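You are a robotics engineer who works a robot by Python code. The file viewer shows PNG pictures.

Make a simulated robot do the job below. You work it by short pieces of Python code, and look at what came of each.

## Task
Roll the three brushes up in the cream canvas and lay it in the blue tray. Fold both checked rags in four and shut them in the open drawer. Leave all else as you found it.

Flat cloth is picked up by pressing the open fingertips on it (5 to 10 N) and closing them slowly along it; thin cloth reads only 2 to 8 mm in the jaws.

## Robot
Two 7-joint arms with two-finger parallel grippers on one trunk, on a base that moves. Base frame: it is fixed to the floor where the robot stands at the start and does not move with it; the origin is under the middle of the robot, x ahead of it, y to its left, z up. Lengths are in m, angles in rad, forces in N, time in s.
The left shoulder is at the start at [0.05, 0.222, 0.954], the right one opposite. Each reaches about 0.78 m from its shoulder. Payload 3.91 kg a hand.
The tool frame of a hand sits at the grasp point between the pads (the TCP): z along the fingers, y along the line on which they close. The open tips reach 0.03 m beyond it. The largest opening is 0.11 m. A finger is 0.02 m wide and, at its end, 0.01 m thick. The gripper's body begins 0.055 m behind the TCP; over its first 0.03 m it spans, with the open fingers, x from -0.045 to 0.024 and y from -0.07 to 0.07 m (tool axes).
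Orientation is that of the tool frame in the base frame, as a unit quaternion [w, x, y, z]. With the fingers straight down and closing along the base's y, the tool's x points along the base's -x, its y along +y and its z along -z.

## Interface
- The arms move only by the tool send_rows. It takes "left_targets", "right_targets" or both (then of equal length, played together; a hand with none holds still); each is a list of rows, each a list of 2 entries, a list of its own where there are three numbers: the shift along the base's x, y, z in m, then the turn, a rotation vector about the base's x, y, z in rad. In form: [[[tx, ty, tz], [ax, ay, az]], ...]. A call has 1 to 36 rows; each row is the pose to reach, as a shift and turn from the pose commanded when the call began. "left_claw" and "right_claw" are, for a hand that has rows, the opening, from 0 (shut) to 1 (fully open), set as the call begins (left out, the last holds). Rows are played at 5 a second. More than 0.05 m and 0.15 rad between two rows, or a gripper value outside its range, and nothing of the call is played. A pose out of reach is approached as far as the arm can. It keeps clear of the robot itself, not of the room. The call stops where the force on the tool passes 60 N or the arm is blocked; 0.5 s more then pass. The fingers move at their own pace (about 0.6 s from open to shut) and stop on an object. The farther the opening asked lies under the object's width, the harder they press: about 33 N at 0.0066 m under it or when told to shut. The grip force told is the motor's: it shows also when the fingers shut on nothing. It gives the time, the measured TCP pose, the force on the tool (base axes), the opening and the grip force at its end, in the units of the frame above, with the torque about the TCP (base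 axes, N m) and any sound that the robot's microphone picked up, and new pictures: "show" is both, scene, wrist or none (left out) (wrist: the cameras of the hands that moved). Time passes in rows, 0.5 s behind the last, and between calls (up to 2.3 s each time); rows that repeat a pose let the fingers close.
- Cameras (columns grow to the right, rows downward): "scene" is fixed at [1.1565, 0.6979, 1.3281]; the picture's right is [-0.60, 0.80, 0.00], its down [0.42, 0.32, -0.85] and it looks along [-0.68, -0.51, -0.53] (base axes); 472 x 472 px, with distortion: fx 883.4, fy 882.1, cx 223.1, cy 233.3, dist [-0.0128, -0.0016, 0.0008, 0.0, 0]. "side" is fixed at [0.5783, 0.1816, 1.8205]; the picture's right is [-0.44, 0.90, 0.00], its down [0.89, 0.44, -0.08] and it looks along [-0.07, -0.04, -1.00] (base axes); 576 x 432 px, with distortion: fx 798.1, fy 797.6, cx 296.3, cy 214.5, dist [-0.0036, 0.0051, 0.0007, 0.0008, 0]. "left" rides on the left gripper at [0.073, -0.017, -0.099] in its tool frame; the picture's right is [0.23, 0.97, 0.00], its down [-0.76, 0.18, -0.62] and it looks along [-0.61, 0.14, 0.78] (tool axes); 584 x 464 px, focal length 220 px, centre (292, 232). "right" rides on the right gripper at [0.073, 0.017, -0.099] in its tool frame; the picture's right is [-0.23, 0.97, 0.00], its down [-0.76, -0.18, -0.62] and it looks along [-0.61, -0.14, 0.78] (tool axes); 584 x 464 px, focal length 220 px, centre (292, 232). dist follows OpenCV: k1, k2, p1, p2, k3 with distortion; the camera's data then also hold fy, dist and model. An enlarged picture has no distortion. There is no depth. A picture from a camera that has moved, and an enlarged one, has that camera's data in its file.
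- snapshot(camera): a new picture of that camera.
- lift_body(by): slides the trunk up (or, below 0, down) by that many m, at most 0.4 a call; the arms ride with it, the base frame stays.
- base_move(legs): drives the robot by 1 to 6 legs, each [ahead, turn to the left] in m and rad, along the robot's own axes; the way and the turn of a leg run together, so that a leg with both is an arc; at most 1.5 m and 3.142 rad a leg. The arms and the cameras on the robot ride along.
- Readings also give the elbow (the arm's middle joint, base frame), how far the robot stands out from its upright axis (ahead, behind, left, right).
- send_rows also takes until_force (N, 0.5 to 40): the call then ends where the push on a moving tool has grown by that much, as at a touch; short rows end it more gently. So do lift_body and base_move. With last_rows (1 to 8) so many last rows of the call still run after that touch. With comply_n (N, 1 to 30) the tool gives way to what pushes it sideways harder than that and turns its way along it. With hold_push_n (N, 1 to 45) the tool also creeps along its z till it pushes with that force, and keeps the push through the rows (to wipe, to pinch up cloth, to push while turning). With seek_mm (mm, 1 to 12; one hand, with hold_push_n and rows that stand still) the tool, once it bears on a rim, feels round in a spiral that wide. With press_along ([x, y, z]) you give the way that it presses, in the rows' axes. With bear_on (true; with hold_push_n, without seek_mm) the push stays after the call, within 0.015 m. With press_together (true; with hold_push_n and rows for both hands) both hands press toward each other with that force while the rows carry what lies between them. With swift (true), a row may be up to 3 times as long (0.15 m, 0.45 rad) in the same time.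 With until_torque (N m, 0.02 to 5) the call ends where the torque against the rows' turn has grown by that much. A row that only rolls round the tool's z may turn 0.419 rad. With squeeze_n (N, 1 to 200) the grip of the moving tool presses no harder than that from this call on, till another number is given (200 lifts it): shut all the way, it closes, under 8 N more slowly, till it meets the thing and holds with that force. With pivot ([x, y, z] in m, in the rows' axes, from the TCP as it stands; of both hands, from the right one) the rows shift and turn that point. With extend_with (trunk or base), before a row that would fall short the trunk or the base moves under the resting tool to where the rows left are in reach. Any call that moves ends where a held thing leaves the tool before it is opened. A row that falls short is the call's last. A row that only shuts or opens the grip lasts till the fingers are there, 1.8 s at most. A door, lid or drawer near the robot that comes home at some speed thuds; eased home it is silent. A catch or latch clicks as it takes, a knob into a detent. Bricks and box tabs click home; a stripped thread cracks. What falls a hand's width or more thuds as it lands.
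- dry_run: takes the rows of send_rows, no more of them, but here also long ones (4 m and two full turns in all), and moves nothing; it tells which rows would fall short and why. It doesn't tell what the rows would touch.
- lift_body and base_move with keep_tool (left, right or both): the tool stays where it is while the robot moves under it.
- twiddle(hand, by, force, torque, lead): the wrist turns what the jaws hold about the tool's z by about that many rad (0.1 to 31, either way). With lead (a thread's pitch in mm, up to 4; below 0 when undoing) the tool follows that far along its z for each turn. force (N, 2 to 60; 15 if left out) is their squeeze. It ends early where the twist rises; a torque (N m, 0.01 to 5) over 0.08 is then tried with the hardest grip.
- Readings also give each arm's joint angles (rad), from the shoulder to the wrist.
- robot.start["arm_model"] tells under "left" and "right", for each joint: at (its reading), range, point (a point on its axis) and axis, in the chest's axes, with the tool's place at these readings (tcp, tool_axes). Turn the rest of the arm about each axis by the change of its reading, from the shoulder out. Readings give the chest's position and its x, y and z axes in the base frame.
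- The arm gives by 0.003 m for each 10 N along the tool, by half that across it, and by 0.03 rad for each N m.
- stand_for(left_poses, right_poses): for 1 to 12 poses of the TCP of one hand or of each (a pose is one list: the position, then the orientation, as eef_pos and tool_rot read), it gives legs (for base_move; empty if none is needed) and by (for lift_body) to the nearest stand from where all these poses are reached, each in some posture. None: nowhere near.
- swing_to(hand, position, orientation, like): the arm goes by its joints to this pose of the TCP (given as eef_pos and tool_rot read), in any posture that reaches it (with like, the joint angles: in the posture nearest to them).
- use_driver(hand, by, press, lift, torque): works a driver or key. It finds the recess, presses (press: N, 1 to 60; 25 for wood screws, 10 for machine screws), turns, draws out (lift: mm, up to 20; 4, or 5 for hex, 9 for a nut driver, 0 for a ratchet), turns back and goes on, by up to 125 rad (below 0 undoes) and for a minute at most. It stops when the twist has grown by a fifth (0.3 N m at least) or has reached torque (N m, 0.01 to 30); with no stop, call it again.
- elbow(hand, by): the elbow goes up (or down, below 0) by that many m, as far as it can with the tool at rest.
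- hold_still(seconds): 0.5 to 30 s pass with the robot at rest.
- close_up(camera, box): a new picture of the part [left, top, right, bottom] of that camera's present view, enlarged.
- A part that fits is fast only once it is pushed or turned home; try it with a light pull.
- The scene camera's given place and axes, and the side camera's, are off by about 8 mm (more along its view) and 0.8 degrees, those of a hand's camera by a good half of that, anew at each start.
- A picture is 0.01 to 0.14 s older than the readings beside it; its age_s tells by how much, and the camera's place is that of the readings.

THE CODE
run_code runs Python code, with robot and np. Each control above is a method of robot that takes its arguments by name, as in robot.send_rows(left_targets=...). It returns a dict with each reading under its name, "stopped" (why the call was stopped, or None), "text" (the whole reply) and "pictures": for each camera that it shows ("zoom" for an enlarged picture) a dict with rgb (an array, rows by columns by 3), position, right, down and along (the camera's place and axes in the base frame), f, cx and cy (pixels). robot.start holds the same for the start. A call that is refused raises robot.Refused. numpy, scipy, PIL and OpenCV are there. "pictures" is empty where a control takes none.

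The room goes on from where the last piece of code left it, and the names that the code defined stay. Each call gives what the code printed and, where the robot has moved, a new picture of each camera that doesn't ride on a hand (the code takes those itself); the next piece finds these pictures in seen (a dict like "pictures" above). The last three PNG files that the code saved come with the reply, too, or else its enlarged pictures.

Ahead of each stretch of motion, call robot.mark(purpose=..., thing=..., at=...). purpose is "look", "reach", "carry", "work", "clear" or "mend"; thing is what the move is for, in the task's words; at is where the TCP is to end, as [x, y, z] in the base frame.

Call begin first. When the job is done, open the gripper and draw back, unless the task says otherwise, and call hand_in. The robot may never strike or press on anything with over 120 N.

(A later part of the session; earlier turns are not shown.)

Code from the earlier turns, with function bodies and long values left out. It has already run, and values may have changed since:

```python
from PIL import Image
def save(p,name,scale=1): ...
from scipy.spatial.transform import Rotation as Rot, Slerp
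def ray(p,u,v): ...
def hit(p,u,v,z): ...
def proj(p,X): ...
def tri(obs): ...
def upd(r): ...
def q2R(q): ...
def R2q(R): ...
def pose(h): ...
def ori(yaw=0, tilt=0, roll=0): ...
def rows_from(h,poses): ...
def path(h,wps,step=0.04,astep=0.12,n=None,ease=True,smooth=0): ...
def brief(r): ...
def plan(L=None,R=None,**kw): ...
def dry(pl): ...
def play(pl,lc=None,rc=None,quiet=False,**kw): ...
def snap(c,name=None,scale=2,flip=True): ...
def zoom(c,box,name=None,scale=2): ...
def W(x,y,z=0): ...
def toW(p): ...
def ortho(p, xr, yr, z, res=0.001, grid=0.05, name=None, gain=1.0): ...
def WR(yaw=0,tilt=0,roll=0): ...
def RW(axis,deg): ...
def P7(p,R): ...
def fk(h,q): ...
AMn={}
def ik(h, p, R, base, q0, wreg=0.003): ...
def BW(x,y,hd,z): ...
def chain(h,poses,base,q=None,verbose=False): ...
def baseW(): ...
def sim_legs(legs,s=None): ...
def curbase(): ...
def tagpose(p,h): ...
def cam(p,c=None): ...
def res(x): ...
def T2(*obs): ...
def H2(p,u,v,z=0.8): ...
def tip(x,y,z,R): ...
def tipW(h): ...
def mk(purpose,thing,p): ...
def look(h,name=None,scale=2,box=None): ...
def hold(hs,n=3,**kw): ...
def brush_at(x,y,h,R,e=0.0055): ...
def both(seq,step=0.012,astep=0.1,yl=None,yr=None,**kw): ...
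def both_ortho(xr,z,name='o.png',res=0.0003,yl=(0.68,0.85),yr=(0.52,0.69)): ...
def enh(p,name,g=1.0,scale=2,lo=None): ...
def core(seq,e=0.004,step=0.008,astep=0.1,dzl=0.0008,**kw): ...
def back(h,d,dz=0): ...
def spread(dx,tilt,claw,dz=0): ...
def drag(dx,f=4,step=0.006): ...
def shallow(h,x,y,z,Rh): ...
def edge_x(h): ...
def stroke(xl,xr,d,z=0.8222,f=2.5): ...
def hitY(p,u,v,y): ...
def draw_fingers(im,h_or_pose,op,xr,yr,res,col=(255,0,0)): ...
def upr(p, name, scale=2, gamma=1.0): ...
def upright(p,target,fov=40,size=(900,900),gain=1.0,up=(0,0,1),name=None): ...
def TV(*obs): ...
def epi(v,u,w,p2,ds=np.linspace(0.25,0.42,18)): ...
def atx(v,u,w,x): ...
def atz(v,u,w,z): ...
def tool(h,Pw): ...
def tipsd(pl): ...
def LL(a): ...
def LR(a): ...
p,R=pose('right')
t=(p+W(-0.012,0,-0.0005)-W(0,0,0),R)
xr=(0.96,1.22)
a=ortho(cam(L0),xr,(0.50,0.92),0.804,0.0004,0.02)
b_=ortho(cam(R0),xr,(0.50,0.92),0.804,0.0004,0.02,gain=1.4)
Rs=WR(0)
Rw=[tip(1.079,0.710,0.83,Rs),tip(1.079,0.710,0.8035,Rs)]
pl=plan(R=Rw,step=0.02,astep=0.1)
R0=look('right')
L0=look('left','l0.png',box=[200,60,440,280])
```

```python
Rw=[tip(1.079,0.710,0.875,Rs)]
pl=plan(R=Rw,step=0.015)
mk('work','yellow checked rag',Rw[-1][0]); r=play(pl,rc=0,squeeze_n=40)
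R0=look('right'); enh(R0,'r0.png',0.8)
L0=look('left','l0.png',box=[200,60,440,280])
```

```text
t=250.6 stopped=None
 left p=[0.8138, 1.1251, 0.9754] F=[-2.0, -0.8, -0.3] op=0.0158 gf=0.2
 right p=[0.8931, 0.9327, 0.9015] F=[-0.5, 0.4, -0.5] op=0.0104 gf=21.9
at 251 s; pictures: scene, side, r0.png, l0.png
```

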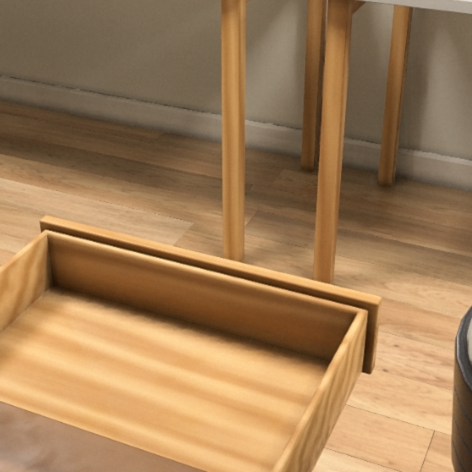

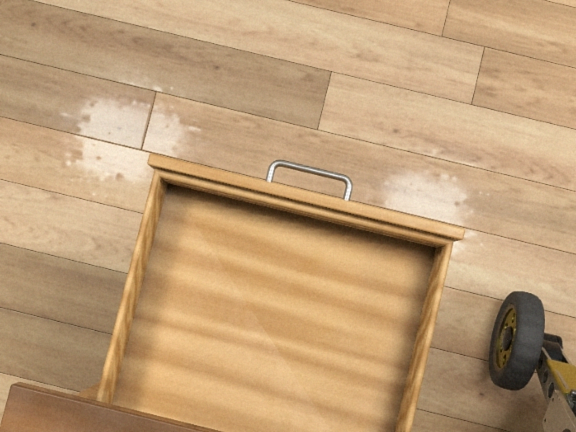

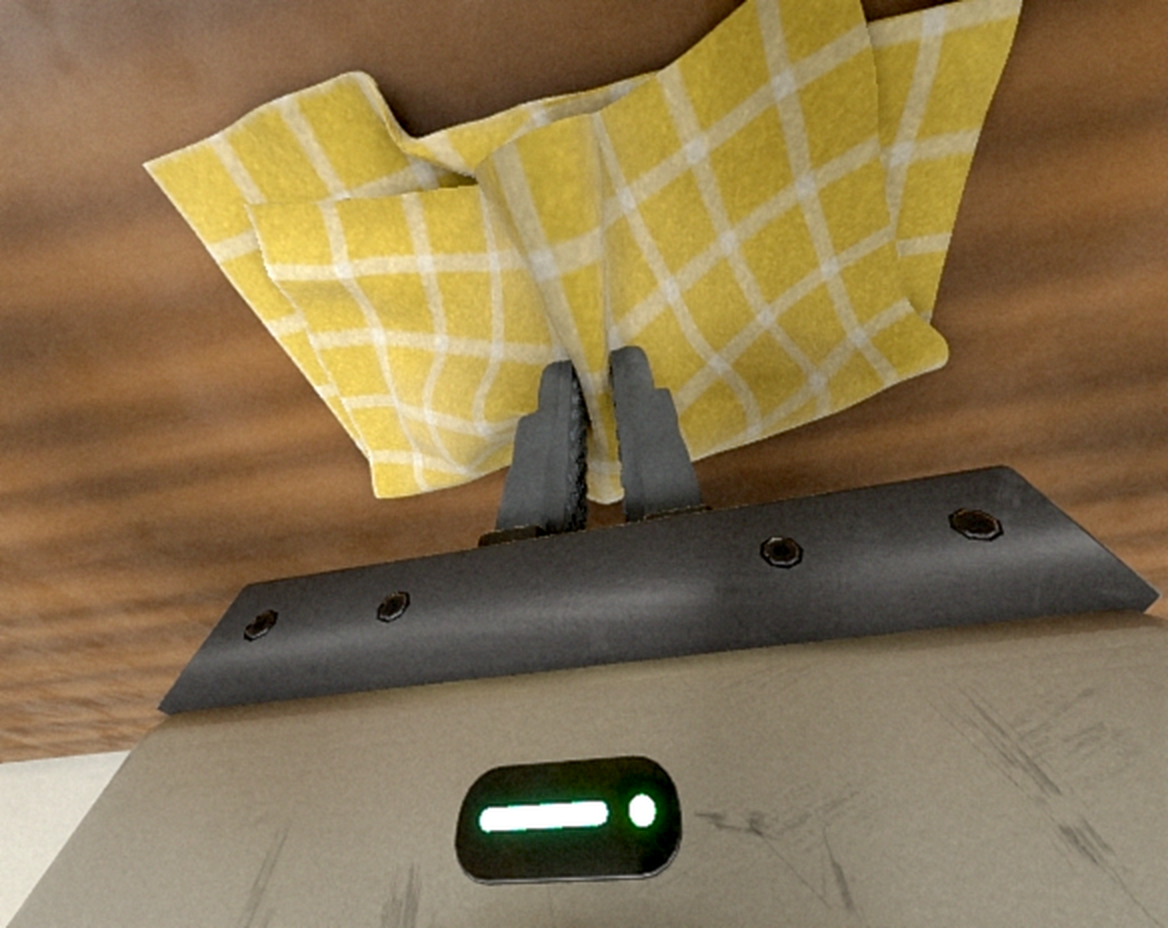

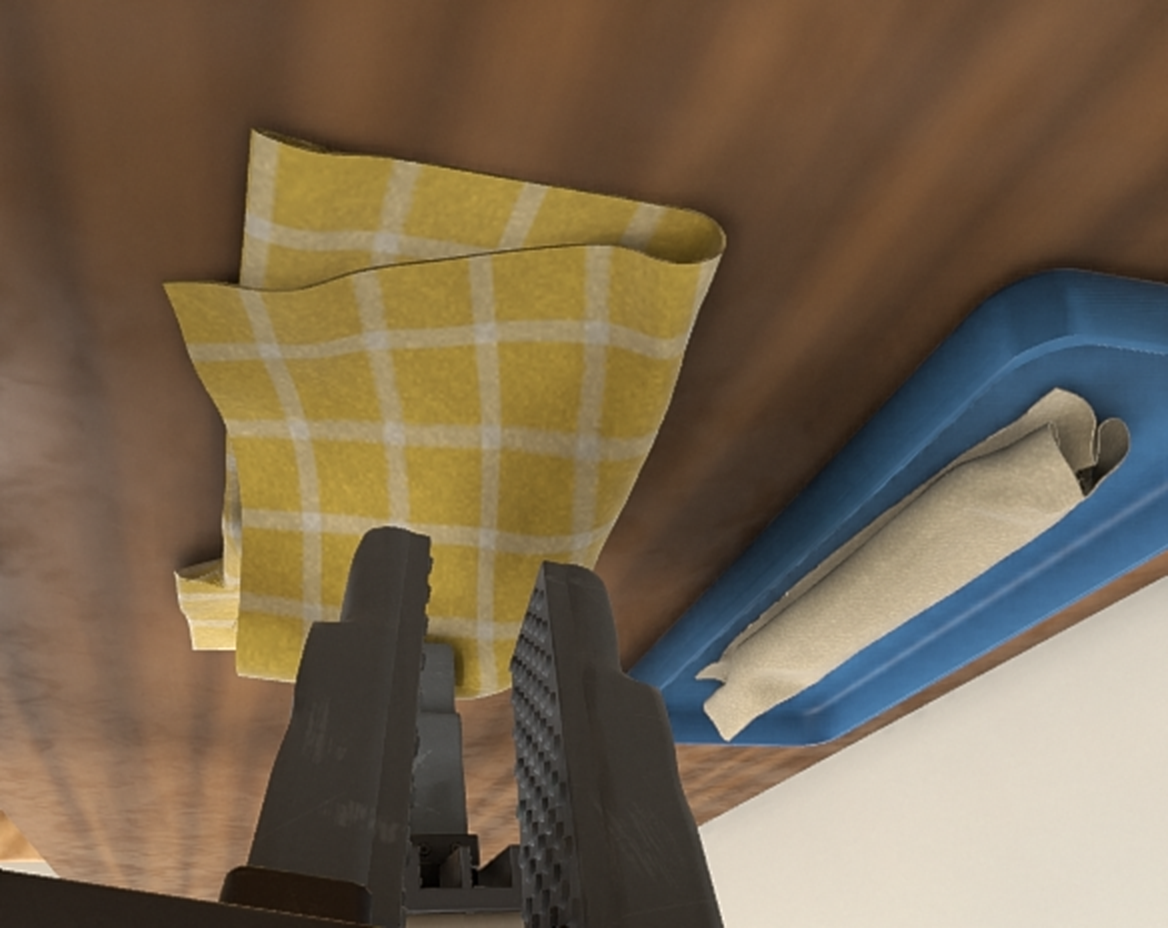

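```python
Rw=[tip(1.09,0.710,0.94,WR(0)),tip(1.125,0.705,1.02,WR(0))]
pl=plan(R=Rw,step=0.02,smooth=0.6)
print(chain('right',pl['right'],curbase()), AMn['right']['rg'].round(2).tolist())
d=dry(pl)
if 'every row' in d['text']:
    mk('mend','yellow checked rag',Rw[-1][0]); r=play(pl)
    R0=look('right'); enh(R0,'r0.png',0.8)
    L0=look('left','l0.png')
```

```text
([0, 0, 0, 0, 0, 0, 0, 0, 0], array([ 1.6169,  0.2039, -1.3444,  1.3713,  1.5688, -1.8107,  1.171 ])) [[-1.15, 2.97], [-0.4, 2.57], [-2.57, 2.57], [0.03, 2.51], [-2.86, 2.86], [-2.01, 2.01], [-3.0, 3.0]]
DRY every row is in reach
t=252.9 stopped=None
 left p=[0.8138, 1.1251, 0.9753] F=[-2.3, -0.6, 0.2] op=0.0158 gf=0.1
 right p=[0.9393, 0.9387, 1.0496] F=[0.6, 0.8, 0.8] op=0.0104 gf=21.5
at 254 s; pictures: scene, side, r0.png, l0.png
```

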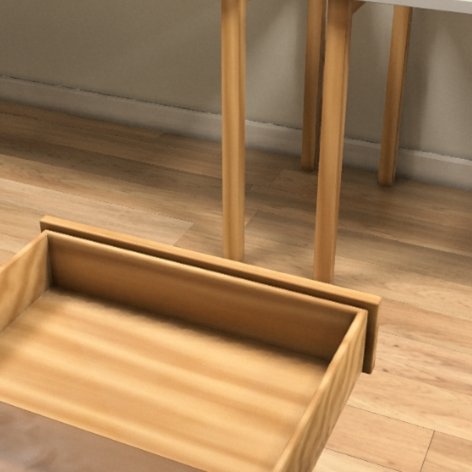

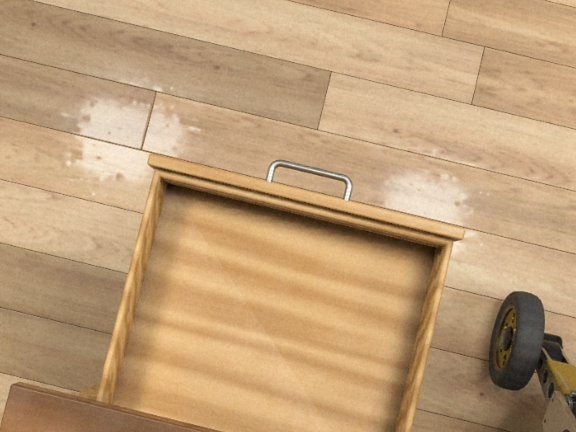

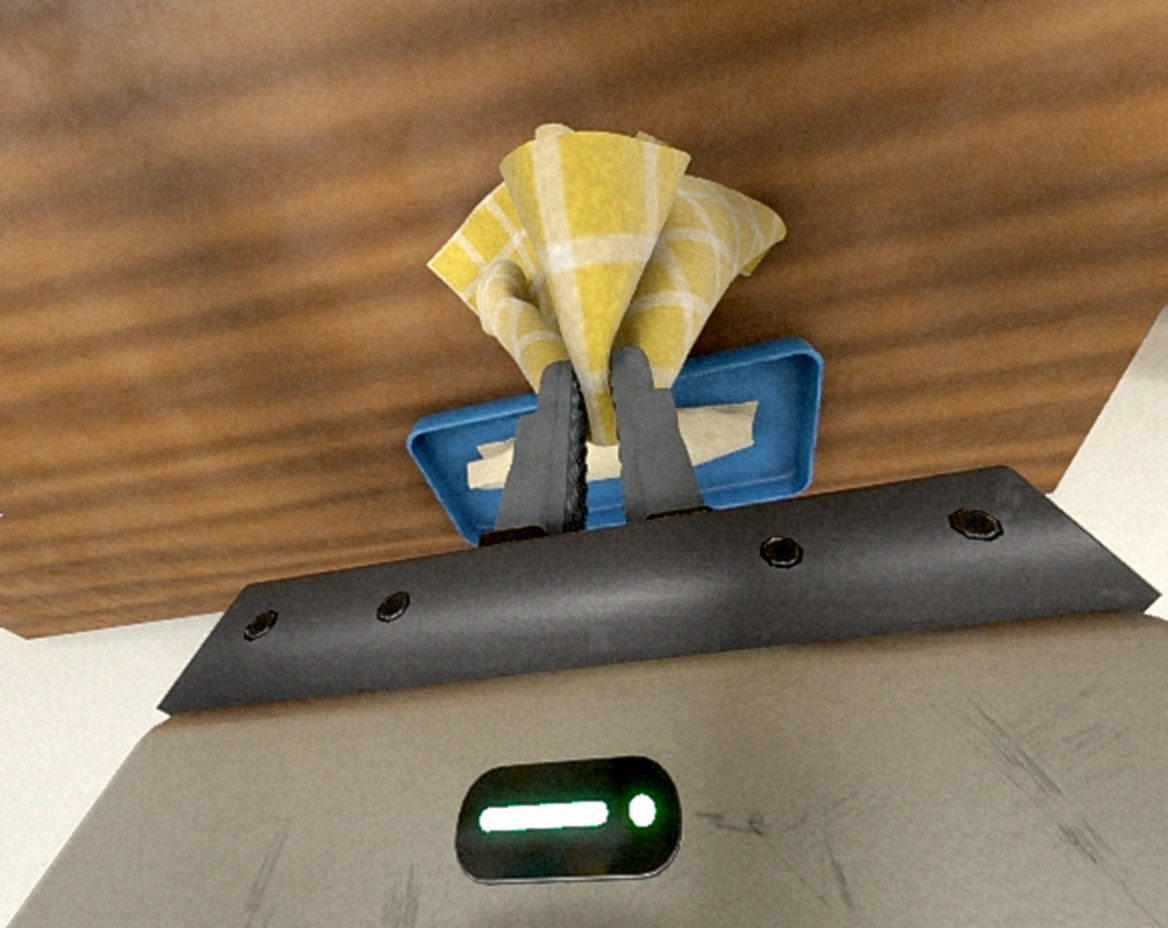

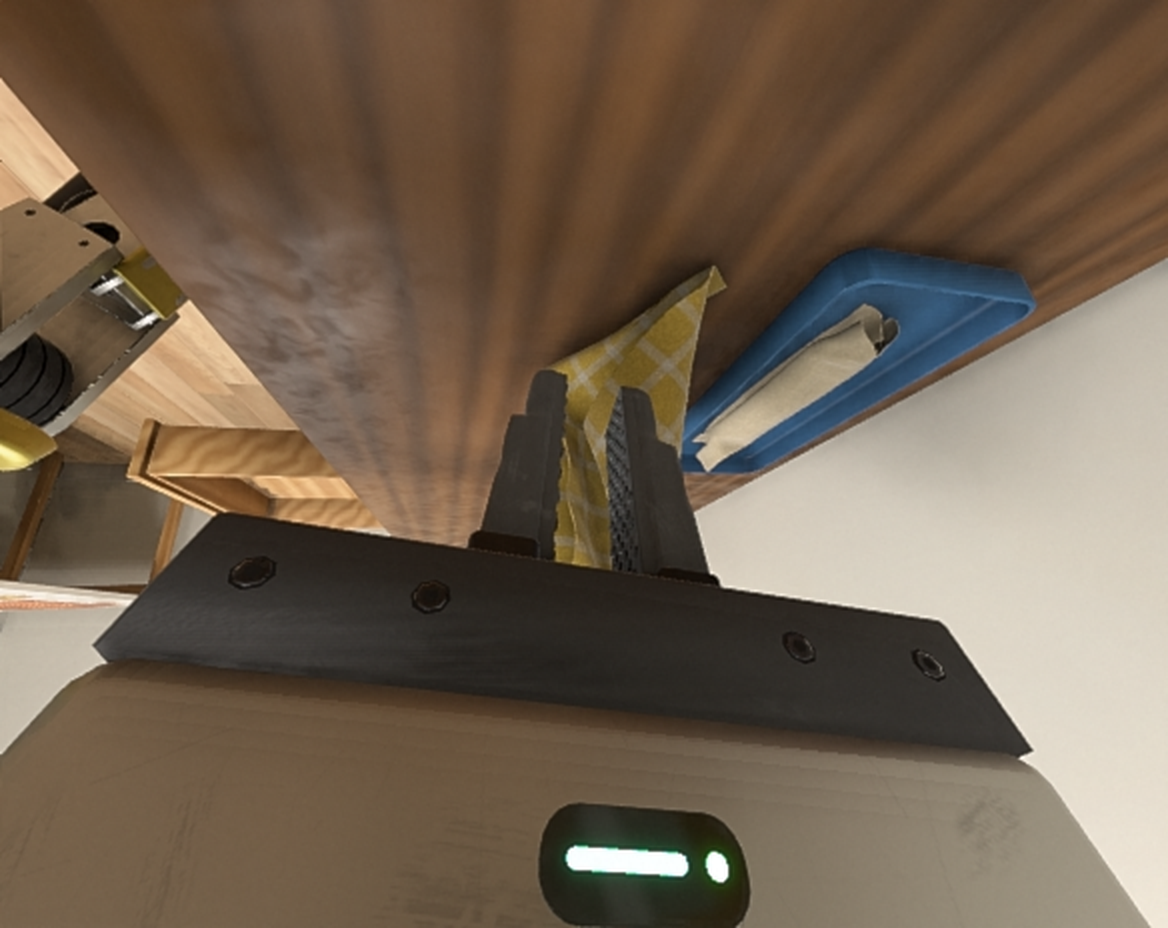

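```python
Lw=[tip(1.035,0.81,0.90,WR(-50,58))]
pl=plan(L=Lw,step=0.03,astep=0.11)
print(chain('left',pl['left'],curbase(),verbose=True))
d=dry(pl)
if 'every row' in d['text']:
    mk('reach','yellow checked rag',Lw[-1][0]); r=play(pl,lc=0.09/0.11)
    print(toW(r['left_elbow']))
    L0=look('left','l0.png')
    Lz=look('left',None,box=[170,60,440,290])
    vL=upright(Lz,(1.11,0.71,0.90),fov=56,size=(1000,900),name='l1.png')
```

```text
[ 1.55  1.27 -1.63  2.16  1.74 -0.95 -0.72] 0 elbow [0.81   1.2195 1.148 ]
[ 1.52  1.29 -1.65  2.21  1.68 -0.85 -0.61] 0 elbow [0.8059 1.2209 1.1441]
[ 1.48  1.3  -1.67  2.25  1.59 -0.75 -0.49] 0 elbow [0.803  1.2218 1.1401]
[ 1.44  1.3  -1.69  2.28  1.47 -0.64 -0.33] 0 elbow [0.8016 1.2221 1.1354]
[ 1.38  1.29 -1.69  2.32  1.3  -0.56 -0.13] 0 elbow [0.8017 1.2217 1.1292]
[ 1.28  1.28 -1.66  2.35  1.06 -0.5   0.12] 0 elbow [0.8026 1.2204 1.1193]
[ 1.13  1.26 -1.59  2.37  0.78 -0.47  0.4 ] 0 elbow [0.8031 1.2181 1.1042]
[ 0.96  1.23 -1.48  2.39  0.51 -0.49  0.66] 0 elbow [0.8023 1.2143 1.0843]
[ 0.89  1.21 -1.44  2.4   0.39 -0.51  0.76] 0 elbow [0.8015 1.212  1.0743]
([0, 0, 0, 0, 0, 0, 0, 0, 0], array([ 0.8852,  1.2079, -1.4402,  2.3952,  0.3945, -0.5068,  0.7594]))
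DRY every row is in reach
t=255.8 stopped=None
 left p=[0.808, 1.0355, 0.9158] F=[-1.4, -1.6, -1.0] op=0.0898 gf=0.1
 right p=[0.9394, 0.9387, 1.0494] F=[0.5, 0.8, 0.7] op=0.0104 gf=21.6
[0.8049 1.2119 1.079 ]
at 256 s; pictures: scene, side, l0.png, l1.png
```

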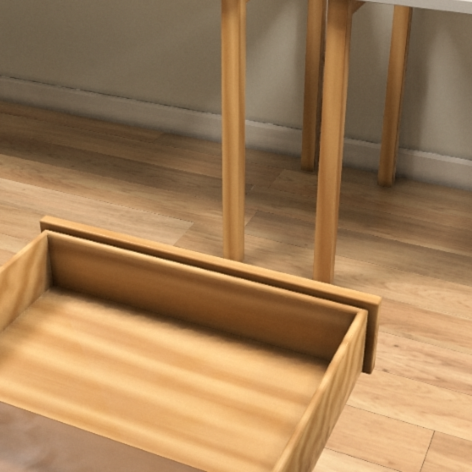

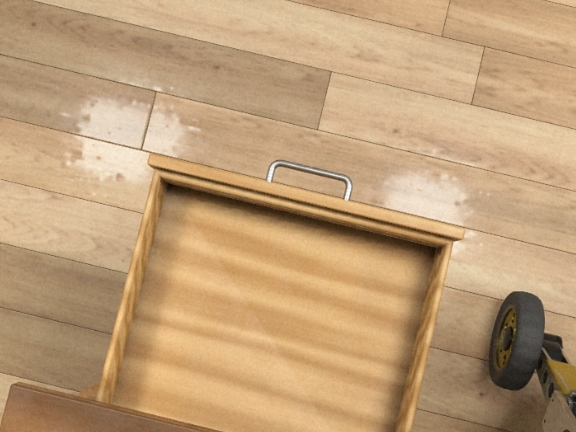

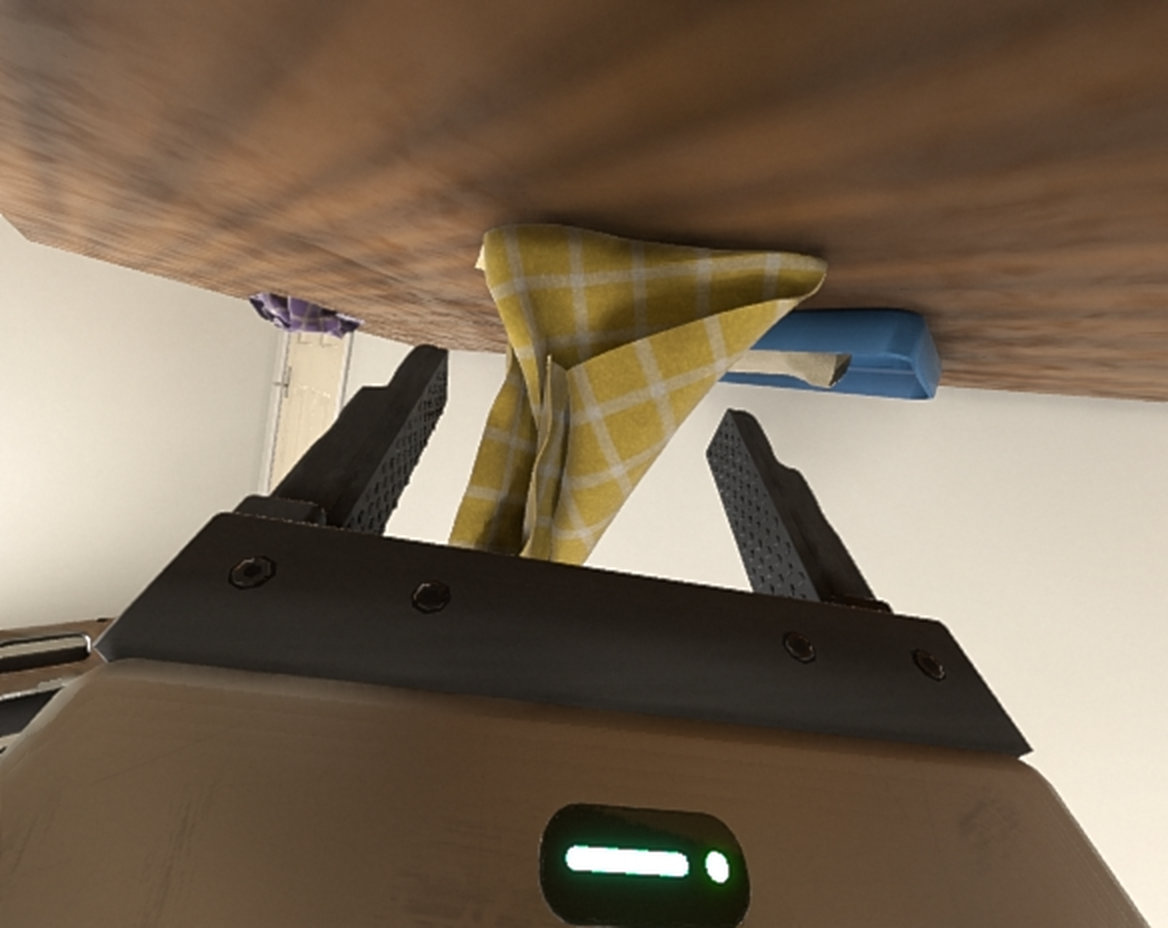

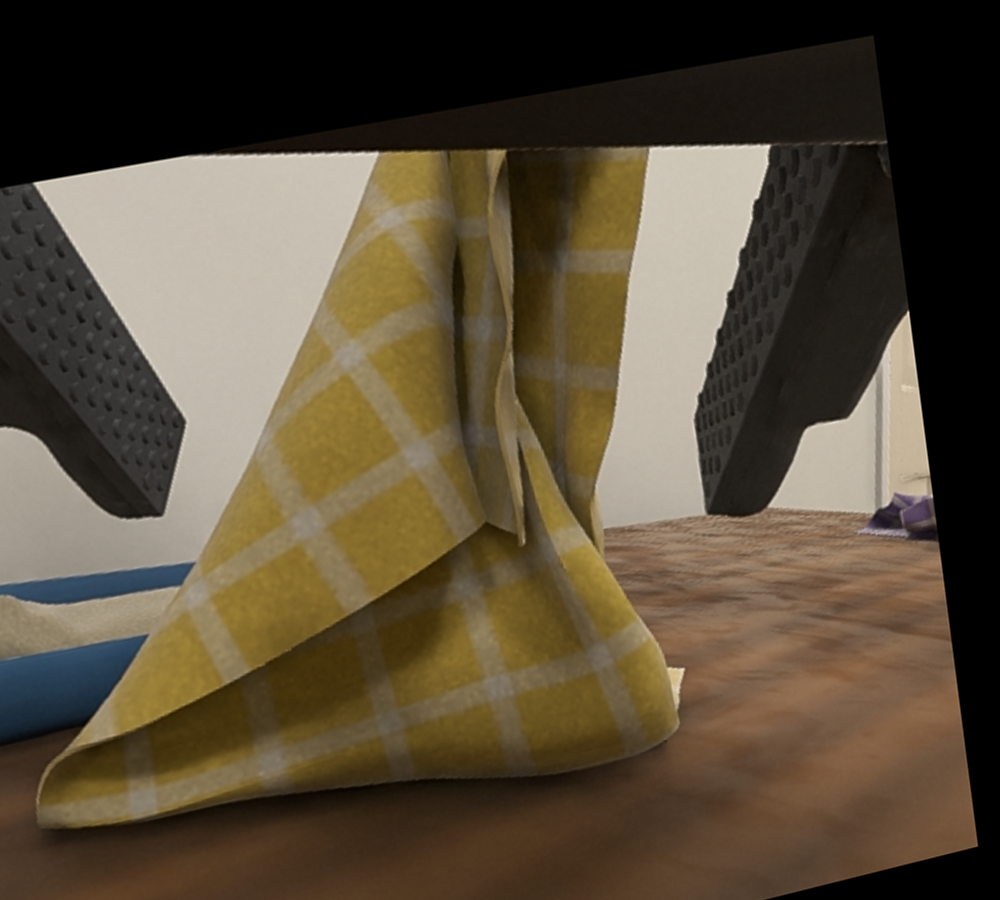

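```python
Lw=[tip(1.045,0.80,0.985,WR(-48,72))]
Rw=[tip(1.145,0.695,1.13,WR(-15,22))]
pl=plan(L=Lw,R=Rw,step=0.025,astep=0.10)
print(chain('left',pl['left'],curbase()),chain('right',pl['right'],curbase()))
d=dry(pl)
if 'every row' in d['text']:
    mk('mend','yellow checked rag',Rw[-1][0]); r=play(pl)
    print(toW(r['left_elbow']))
    R0=look('right'); enh(R0,'r0.png',0.8)
    Lz=look('left',None,box=[150,20,440,290])
    vL=upright(Lz,(1.12,0.71,0.97),fov=62,size=(1000,1000),name='l1.png')
```

```text
([0, 0, 0, 5, 10, 12], array([ 0.8609,  1.2575, -1.2943,  2.4533,  0.1743, -0.3818,  1.0245])) ([0, 0, 0, 0, 0, 0], array([ 1.8598,  0.2015, -1.3311,  1.4676,  1.4322, -1.8747,  1.479 ]))
DRY every row is in reach
t=257.4 stopped=None
 left p=[0.8165, 1.0302, 0.9947] F=[-1.9, 0.4, -2.2] op=0.0898 gf=0.0
 right p=[0.9493, 0.9336, 1.1586] F=[-0.6, -1.3, 2.4] op=0.0104 gf=22.0
[0.788  1.2188 1.085 ]
at 259 s; pictures: scene, side, r0.png, l1.png
```

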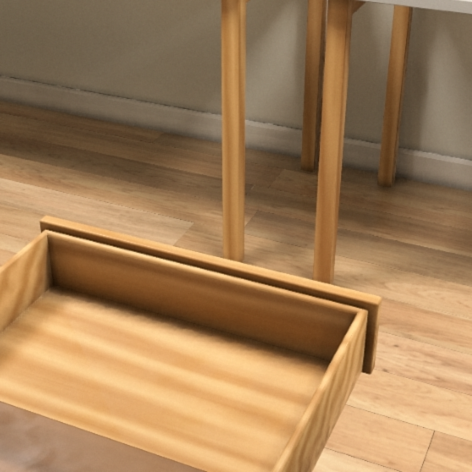

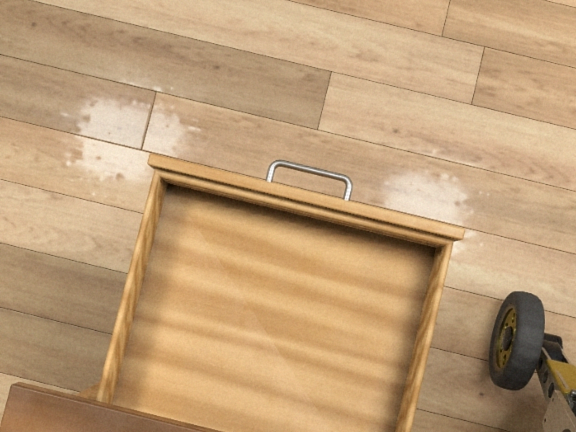

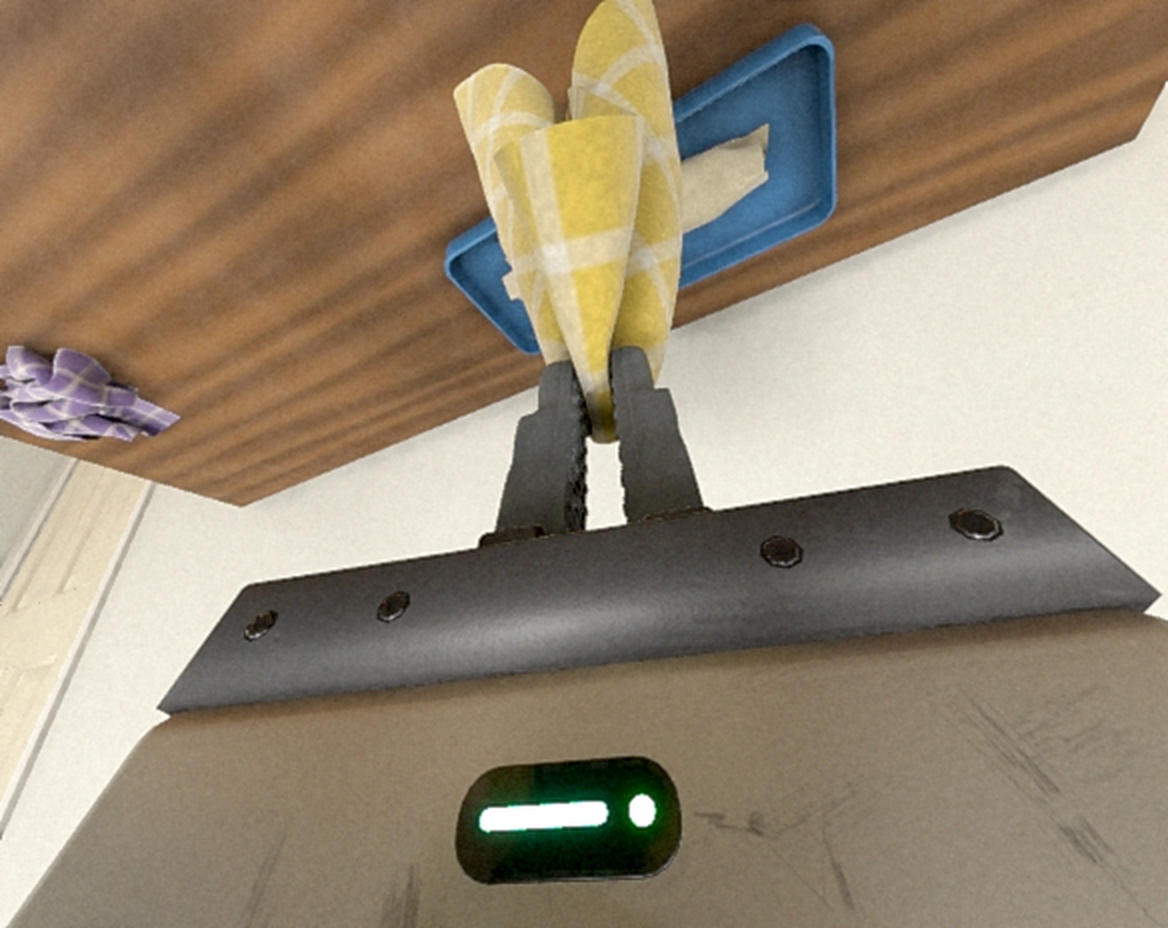

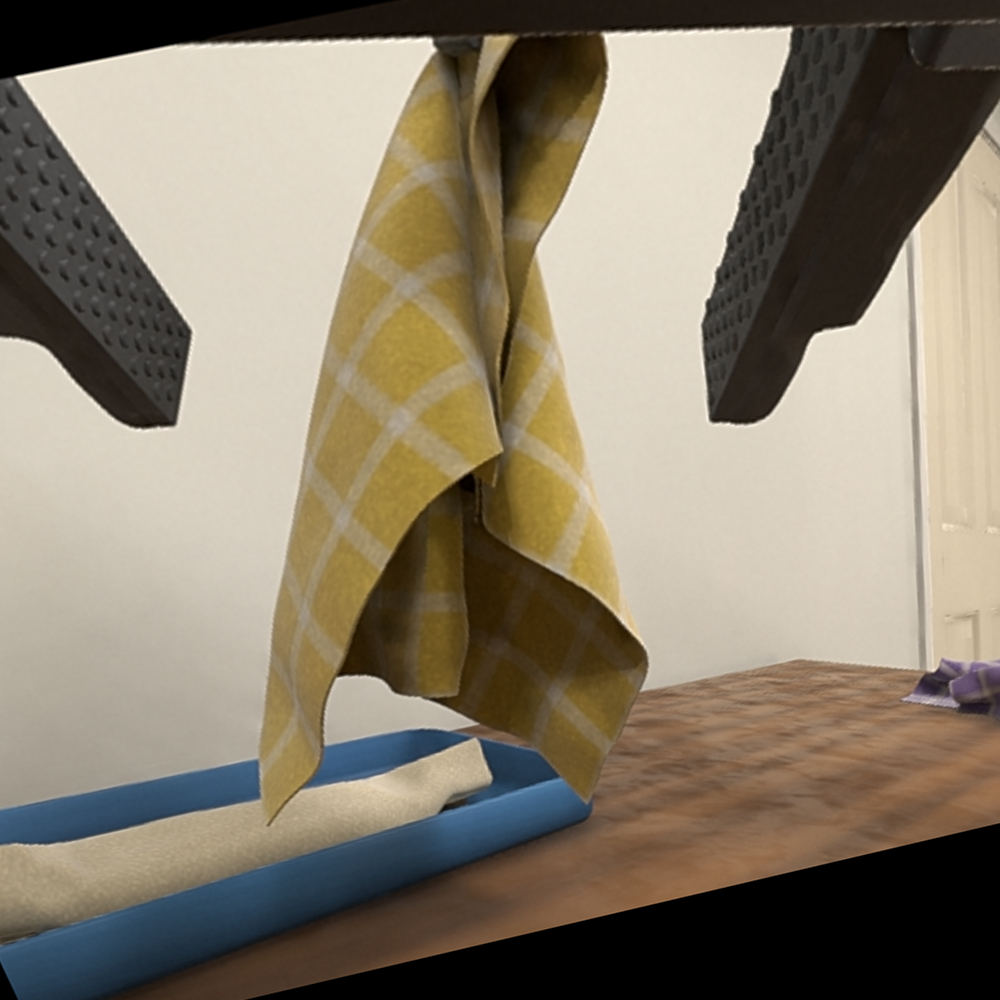

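```python
vA=dict(vL); 
for z in(0.87,0.88,0.89): print(atz(vL,270,825,z),atz(vL,590,803,z-0.01))
print(toW(vL['position']))
Rw=[tip(1.155,0.69,1.205,WR(-15,27))]
Lw=[tip(1.085,0.80,0.985,WR(-40,86))]
pl=plan(L=Lw,R=Rw,step=0.02,astep=0.08)
print(chain('left',pl['left'],curbase()),chain('right',pl['right'],curbase()))
d=dry(pl)
if 'every row' in d['text']:
    mk('reach','yellow checked rag',Lw[-1][0]); r=play(pl,lc=0.05/0.11)
    print(toW(r['left_elbow']))
    Lz=look('left',None,box=[170,40,420,290])
    vL=upright(Lz,(1.14,0.75,1.0),fov=56,size=(1000,1000),name='l1.png')
```

```text
[1.1701 0.7597 0.87  ] [1.1356 0.6462 0.86  ]
[1.142  0.7762 0.88  ] [1.1142 0.673  0.87  ]
[1.114  0.7926 0.89  ] [1.0929 0.6999 0.88  ]
[0.9365 0.8964 0.9532]
([6, 0, 0, 0, 0], array([ 0.3823,  1.0568, -0.94  ,  2.3508, -0.4766, -0.4191,  1.3794])) ([0, 0, 0, 0, 0], array([ 2.0812,  0.1758, -1.4262,  1.3291,  1.5363, -1.8397,  1.381 ]))
DRY every row is in reach
t=262.2 stopped=None
 left p=[0.8525, 1.0356, 0.9867] F=[-2.8, -2.5, -1.7] op=0.0499 gf=0.1
 right p=[0.9579, 0.9306, 1.2309] F=[-0.6, -0.3, 1.1] op=0.0104 gf=21.9
[0.7781 1.1934 1.014 ]
at 262 s; pictures: scene, side, l1.png
```

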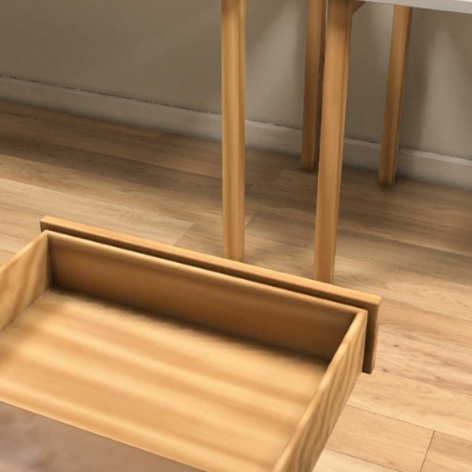

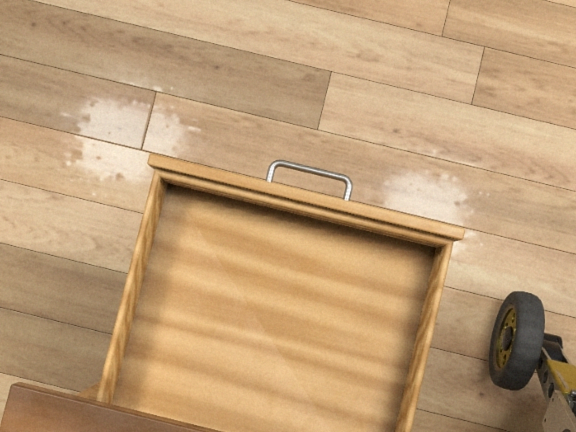

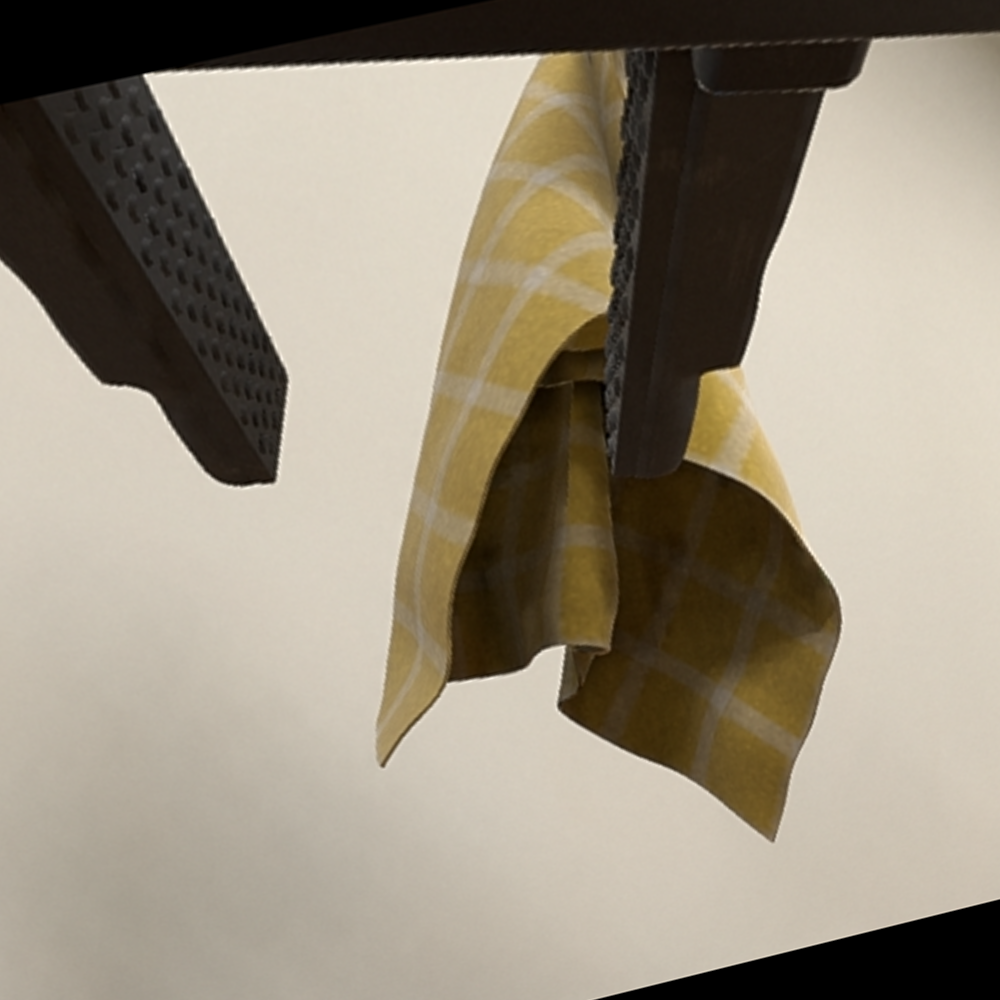

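```python
vOld=dict(vA); vOld['position']=vA['position']+(W(1.155,0.69,1.205)-W(1.145,0.695,1.13))
print(TV((vOld,270,825),(vL,383,767)), TV((vOld,590,803),(vL,773,840)))
print('cam',toW(vL['position']))
g=toW(pose('right')[0]+pose('right')[1].apply([0,0,0.008]))
for s in np.arange(0.17,0.27,0.01):
    X=toW(vL['position']+s*ray(vL,383,767)); print(round(s,2),np.round(X,3),round(np.linalg.norm(X-g),3))
# stripe spacing along the near edge
pts=[(447,672),(468,537),(515,410),(585,315)]
print([np.degrees(np.arccos(ray(vL,*a)@ray(vL,*b))).round(2) for a,b in zip(pts,pts[1:])])
```

```text
(array([1.1868, 0.7514, 0.9427]), array([-1.7,  0.2,  2. , -0.1])) (array([1.166 , 0.6227, 0.9271]), array([-11.1,  -0.3,  15.3,  -0.1]))
cam [0.9732 0.8721 0.9189]
0.17 [1.121 0.789 0.935] 0.305
0.18 [1.129 0.784 0.936] 0.302
0.19 [1.138 0.779 0.937] 0.3
0.2 [1.147 0.775 0.938] 0.297
0.21 [1.155 0.77  0.939] 0.295
0.22 [1.164 0.765 0.94 ] 0.293
0.23 [1.173 0.76  0.941] 0.292
0.24 [1.181 0.755 0.942] 0.291
0.25 [1.19  0.75  0.943] 0.29
0.26 [1.199 0.745 0.944] 0.29
[np.float64(8.2), np.float64(8.23), np.float64(7.02)]
at 262 s; pictures: none, as the robot has not moved
```

```python
vB=dict(vL)
Lw=[tip(1.135,0.768,0.96,WR(-22,90))]
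pl=plan(L=Lw,step=0.02,astep=0.08)
print(chain('left',pl['left'],curbase(),verbose=True))
d=dry(pl)
if 'every row' in d['text']:
    mk('reach','yellow checked rag',Lw[-1][0]); r=play(pl,lc=0.04/0.11)
    print(toW(r['left_elbow']))
    Lz=look('left',None,box=[190,80,400,290])
    vL=upright(Lz,(1.17,0.755,0.97),fov=50,size=(1000,1000),name='l1.png')
```

```text
[ 0.42  1.01 -1.    2.34 -0.54 -0.5   1.41] 0 elbow [0.7841 1.1846 1.0012]
[ 0.41  0.91 -1.02  2.3  -0.58 -0.6   1.38] 0 elbow [0.7921 1.1654 0.978 ]
[ 0.4   0.81 -1.03  2.25 -0.64 -0.69  1.35] 0 elbow [0.7986 1.1436 0.9562]
[ 0.39  0.7  -1.03  2.19 -0.71 -0.76  1.34] 0 elbow [0.8037 1.1198 0.9366]
[ 0.38  0.66 -1.03  2.16 -0.74 -0.79  1.34] 0 elbow [0.8057 1.1085 0.9287]
([0, 0, 0, 0, 0], array([ 0.3847,  0.6557, -1.0345,  2.1584, -0.739 , -0.7919,  1.3401]))
DRY every row is in reach
t=263.8 stopped=None
 left p=[0.9055, 1.0059, 0.9604] F=[-1.4, 0.1, -1.3] op=0.0398 gf=0.0
 right p=[0.9579, 0.9307, 1.2309] F=[-0.7, -0.2, 1.2] op=0.0104 gf=22.3
[0.8043 1.1064 0.927 ]
at 264 s; pictures: scene, side, l1.png
```

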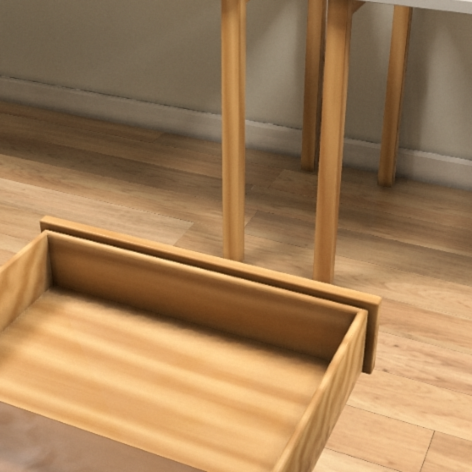

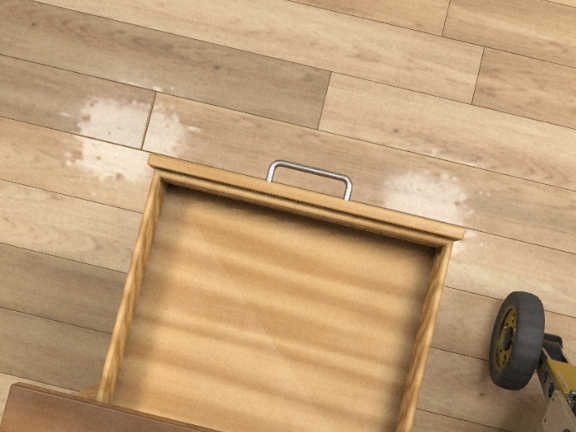

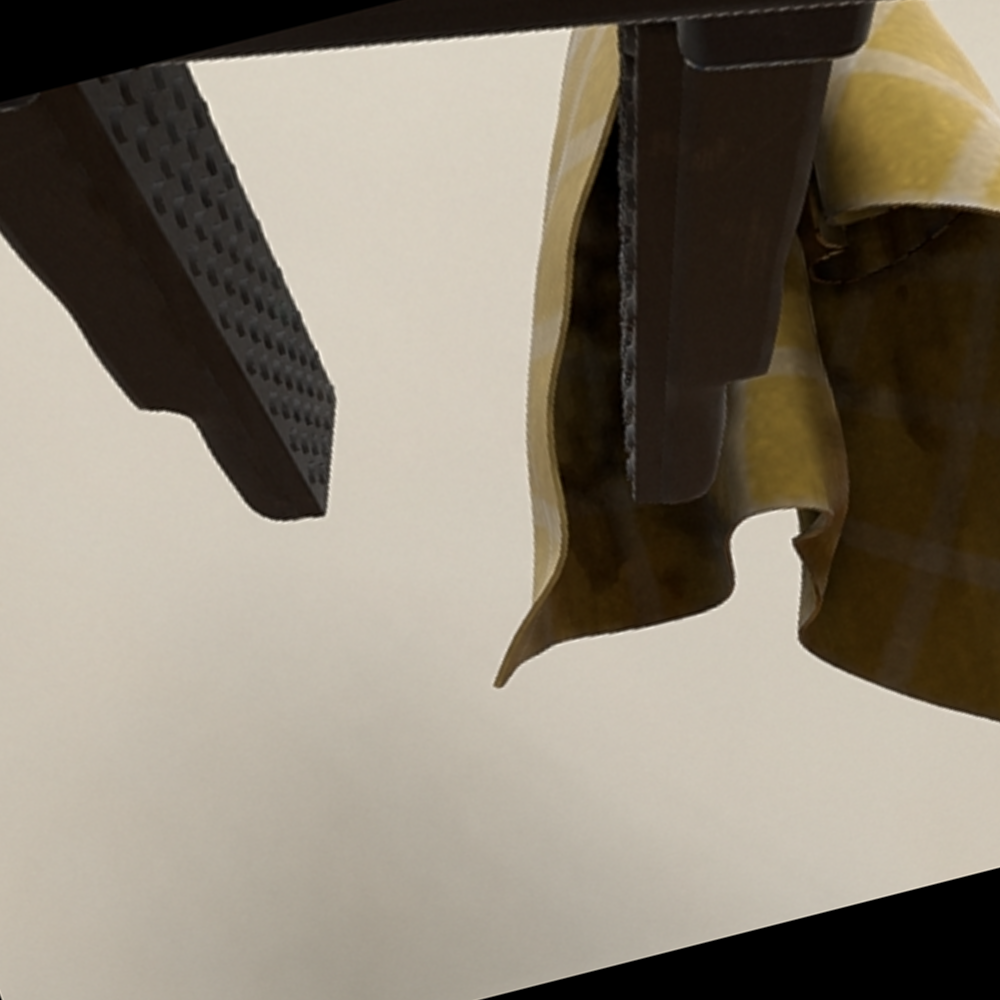

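```python
C,e=TV((vB,383,767),(vL,499,687)); print(C,e,tool('left',C))
E,e=TV((vB,447,678),(vL,562,570)); print(E,e,tool('left',E))
for v in(540,470,420,380,340):
    u=np.interp(v,[330,400,480,540],[560,553,560,566]); E2,e=TV((vB,468,537),(vL,u,v)); print(v,E2,e)
```

```text
[1.1914 0.7493 0.9433] [ 0.5 -0.6 -0.7  0.8] [0.0168 0.0045 0.089 ]
[1.1798 0.7394 0.9641] [-4.6  4.4  5.8 -6.9] [-0.004  -0.0089  0.0819]
540 [1.2007 0.7263 0.9969] [-24.2  50.1  23.6 -72.9]
470 [1.1927 0.7306 1.0012] [-21.2  27.1  23.6 -41.3]
420 [1.1789 0.7376 0.9998] [-15.4  15.3  18.  -24.4]
380 [1.1675 0.7431 0.9979] [ -8.7   7.2  10.6 -12.1]
340 [1.1562 0.7481 0.9956] [-0.4  0.3  0.5 -0.5]
at 264 s; pictures: none, as the robot has not moved
```

```python
Rg=WR(-22,93)
Lw=[tip(1.172,0.752,0.956,Rg),tip(1.2055,0.7385,0.956,Rg)]
pl=plan(L=Lw,step=0.014,astep=0.08)
mk('reach','yellow checked rag',Lw[-1][0]); r=play(pl,lc=0.032/0.11)
Lz=look('left',None,box=[210,100,380,280])
vL=upright(Lz,(1.19,0.745,0.96),fov=44,size=(900,900),name='l1.png')
```

```text
t=265.7 stopped=None
 left p=[0.9806, 0.994, 0.9538] F=[-0.9, -1.3, -3.1] op=0.0319 gf=0.1
 right p=[0.9579, 0.9307, 1.2309] F=[-0.8, -0.2, 1.2] op=0.0104 gf=22.2
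at 266 s; pictures: scene, side, l1.png
```

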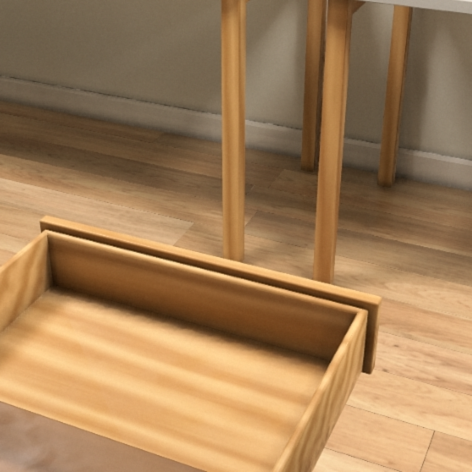

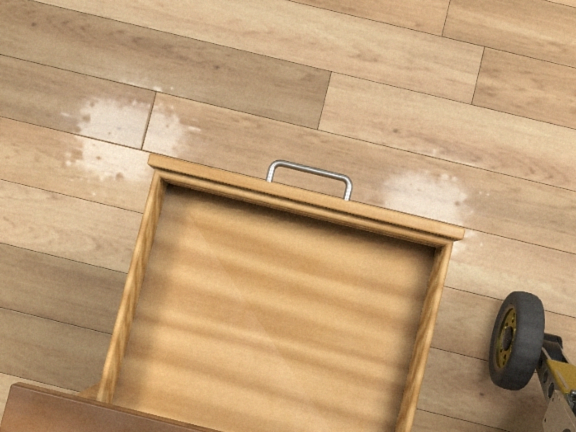

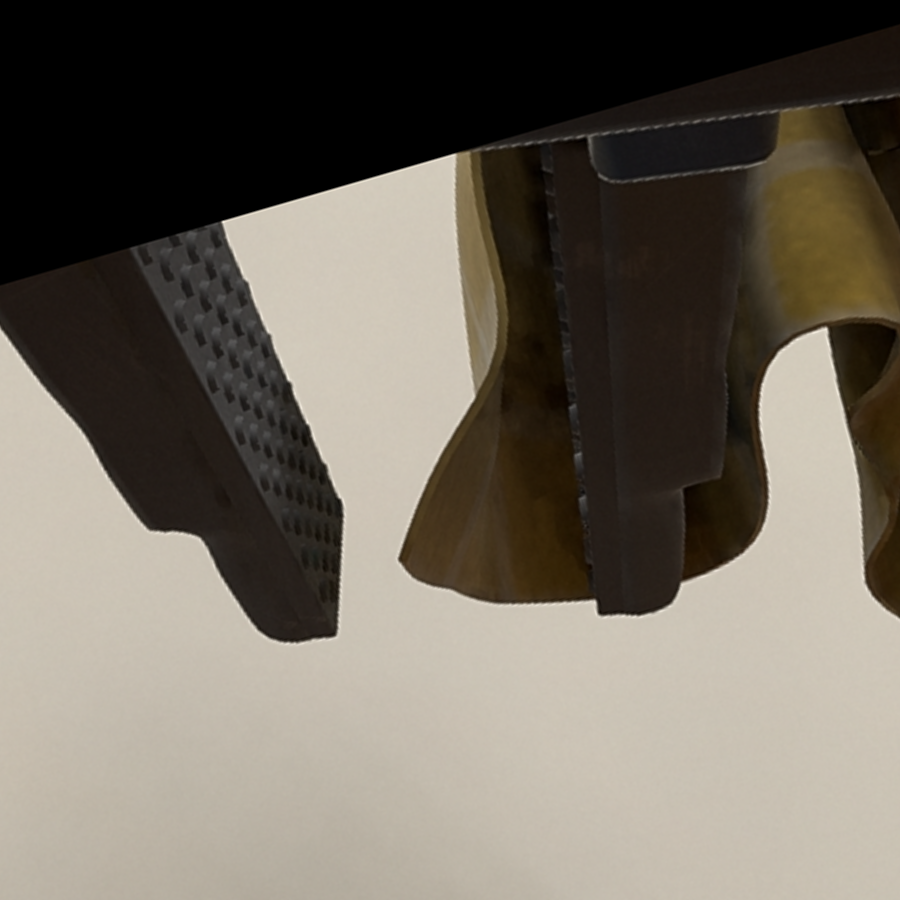

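```python
print(proj(vL,W(*C)))
r=hold(['left'],3,lc=0,squeeze_n=200)
Lz=look('left',None,box=[210,100,380,280])
vL=upright(Lz,(1.19,0.745,0.96),fov=44,size=(900,900),name='l1.png')
Lw=[tip(1.18,0.79,1.03,WR(-50,60)),tip(1.14,0.79,1.13,RW('y',-20)*WR(-85,15))]
Rw=[tip(1.12,0.61,1.17,WR(10,35)),tip(1.10,0.57,1.08,WR(32,48))]
pl=plan(L=Lw,R=Rw,step=0.03,astep=0.12,smooth=1.0)
print(len(pl['left']),tipsd(pl))
eL,qL=chain('left',pl['left'],curbase()); eR,qR=chain('right',pl['right'],curbase()); print(eL,qL,eR,qR)
def interp(a,b,n):
    sl=Slerp([0,1],Rot.concatenate([a[1],b[1]])); return [(a[0]+(b[0]-a[0])*t,sl(t)) for t in np.linspace(0,1,n+1)[1:]]
print(chain('left',interp(Lw[-1],tip(1.16,0.73,1.26,WR(-145,-35)),10),curbase(),q=qL))
print(chain('right',interp(Rw[-1],tip(1.09,0.57,0.99,WR(55,75)),8),curbase(),q=qR,verbose=True))
d=dry(pl)
```

```text
[410.5911 566.2516]
t=266.6 stopped=None
 left p=[0.9807, 0.9941, 0.9539] F=[-0.9, -1.5, -2.9] op=0.002 gf=33.0
 right p=[0.9579, 0.9307, 1.2308] F=[-0.7, -0.2, 1.1] op=0.0104 gf=22.0
16 [0.252, 0.243, 0.235, 0.23, 0.227, 0.227, 0.226, 0.223, 0.218, 0.213, 0.209, 0.208, 0.21, 0.216, 0.224, 0.229]
[0, 0, 0, 0, 0, 0, 0, 0, 0, 0, 0, 0, 0, 0, 0, 0] [ 1.9867  0.6165 -1.5242  1.7311  1.7319 -1.402  -0.3686] [0, 0, 0, 0, 0, 0, 0, 0, 0, 0, 0, 0, 0, 0, 0, 0] [ 1.7462  1.1758 -1.4574  2.3265  1.2947 -1.048   0.7162]
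([0, 0, 0, 0, 0, 0, 0, 0, 0, 0], array([ 2.2935, -0.0767, -1.647 ,  0.9788,  1.6157, -1.8978, -1.5999]))
[ 1.69  1.24 -1.48  2.35  1.24 -0.92  0.67] 0 elbow [0.818  0.2217 1.1692]
[ 1.63  1.29 -1.51  2.36  1.2  -0.79  0.61] 0 elbow [0.8036 0.2157 1.1611]
[ 1.58  1.34 -1.54  2.36  1.16 -0.65  0.54] 0 elbow [0.7906 0.2113 1.1547]
[ 1.52  1.38 -1.58  2.35  1.15 -0.51  0.46] 0 elbow [0.78   0.2083 1.1497]
[ 1.48  1.4  -1.62  2.33  1.17 -0.36  0.35] 0 elbow [0.7724 0.2064 1.146 ]
[ 1.45  1.41 -1.68  2.29  1.28 -0.22  0.15] 0 elbow [0.7683 0.2056 1.1433]
[ 1.28  1.42 -1.59  2.25  1.74 -0.12 -0.41] 1 elbow [0.7656 0.2055 1.1344]
[ 0.72  1.38 -1.06  2.2   2.32 -0.18 -1.1 ] 1 elbow [0.7578 0.2072 1.1056]
([0, 0, 0, 0, 0, 0, 1, 1], array([ 0.7209,  1.3838, -1.062 ,  2.1953,  2.3233, -0.1756, -1.1002]))
DRY every row is in reach
at 267 s; pictures: scene, side, l1.png
```

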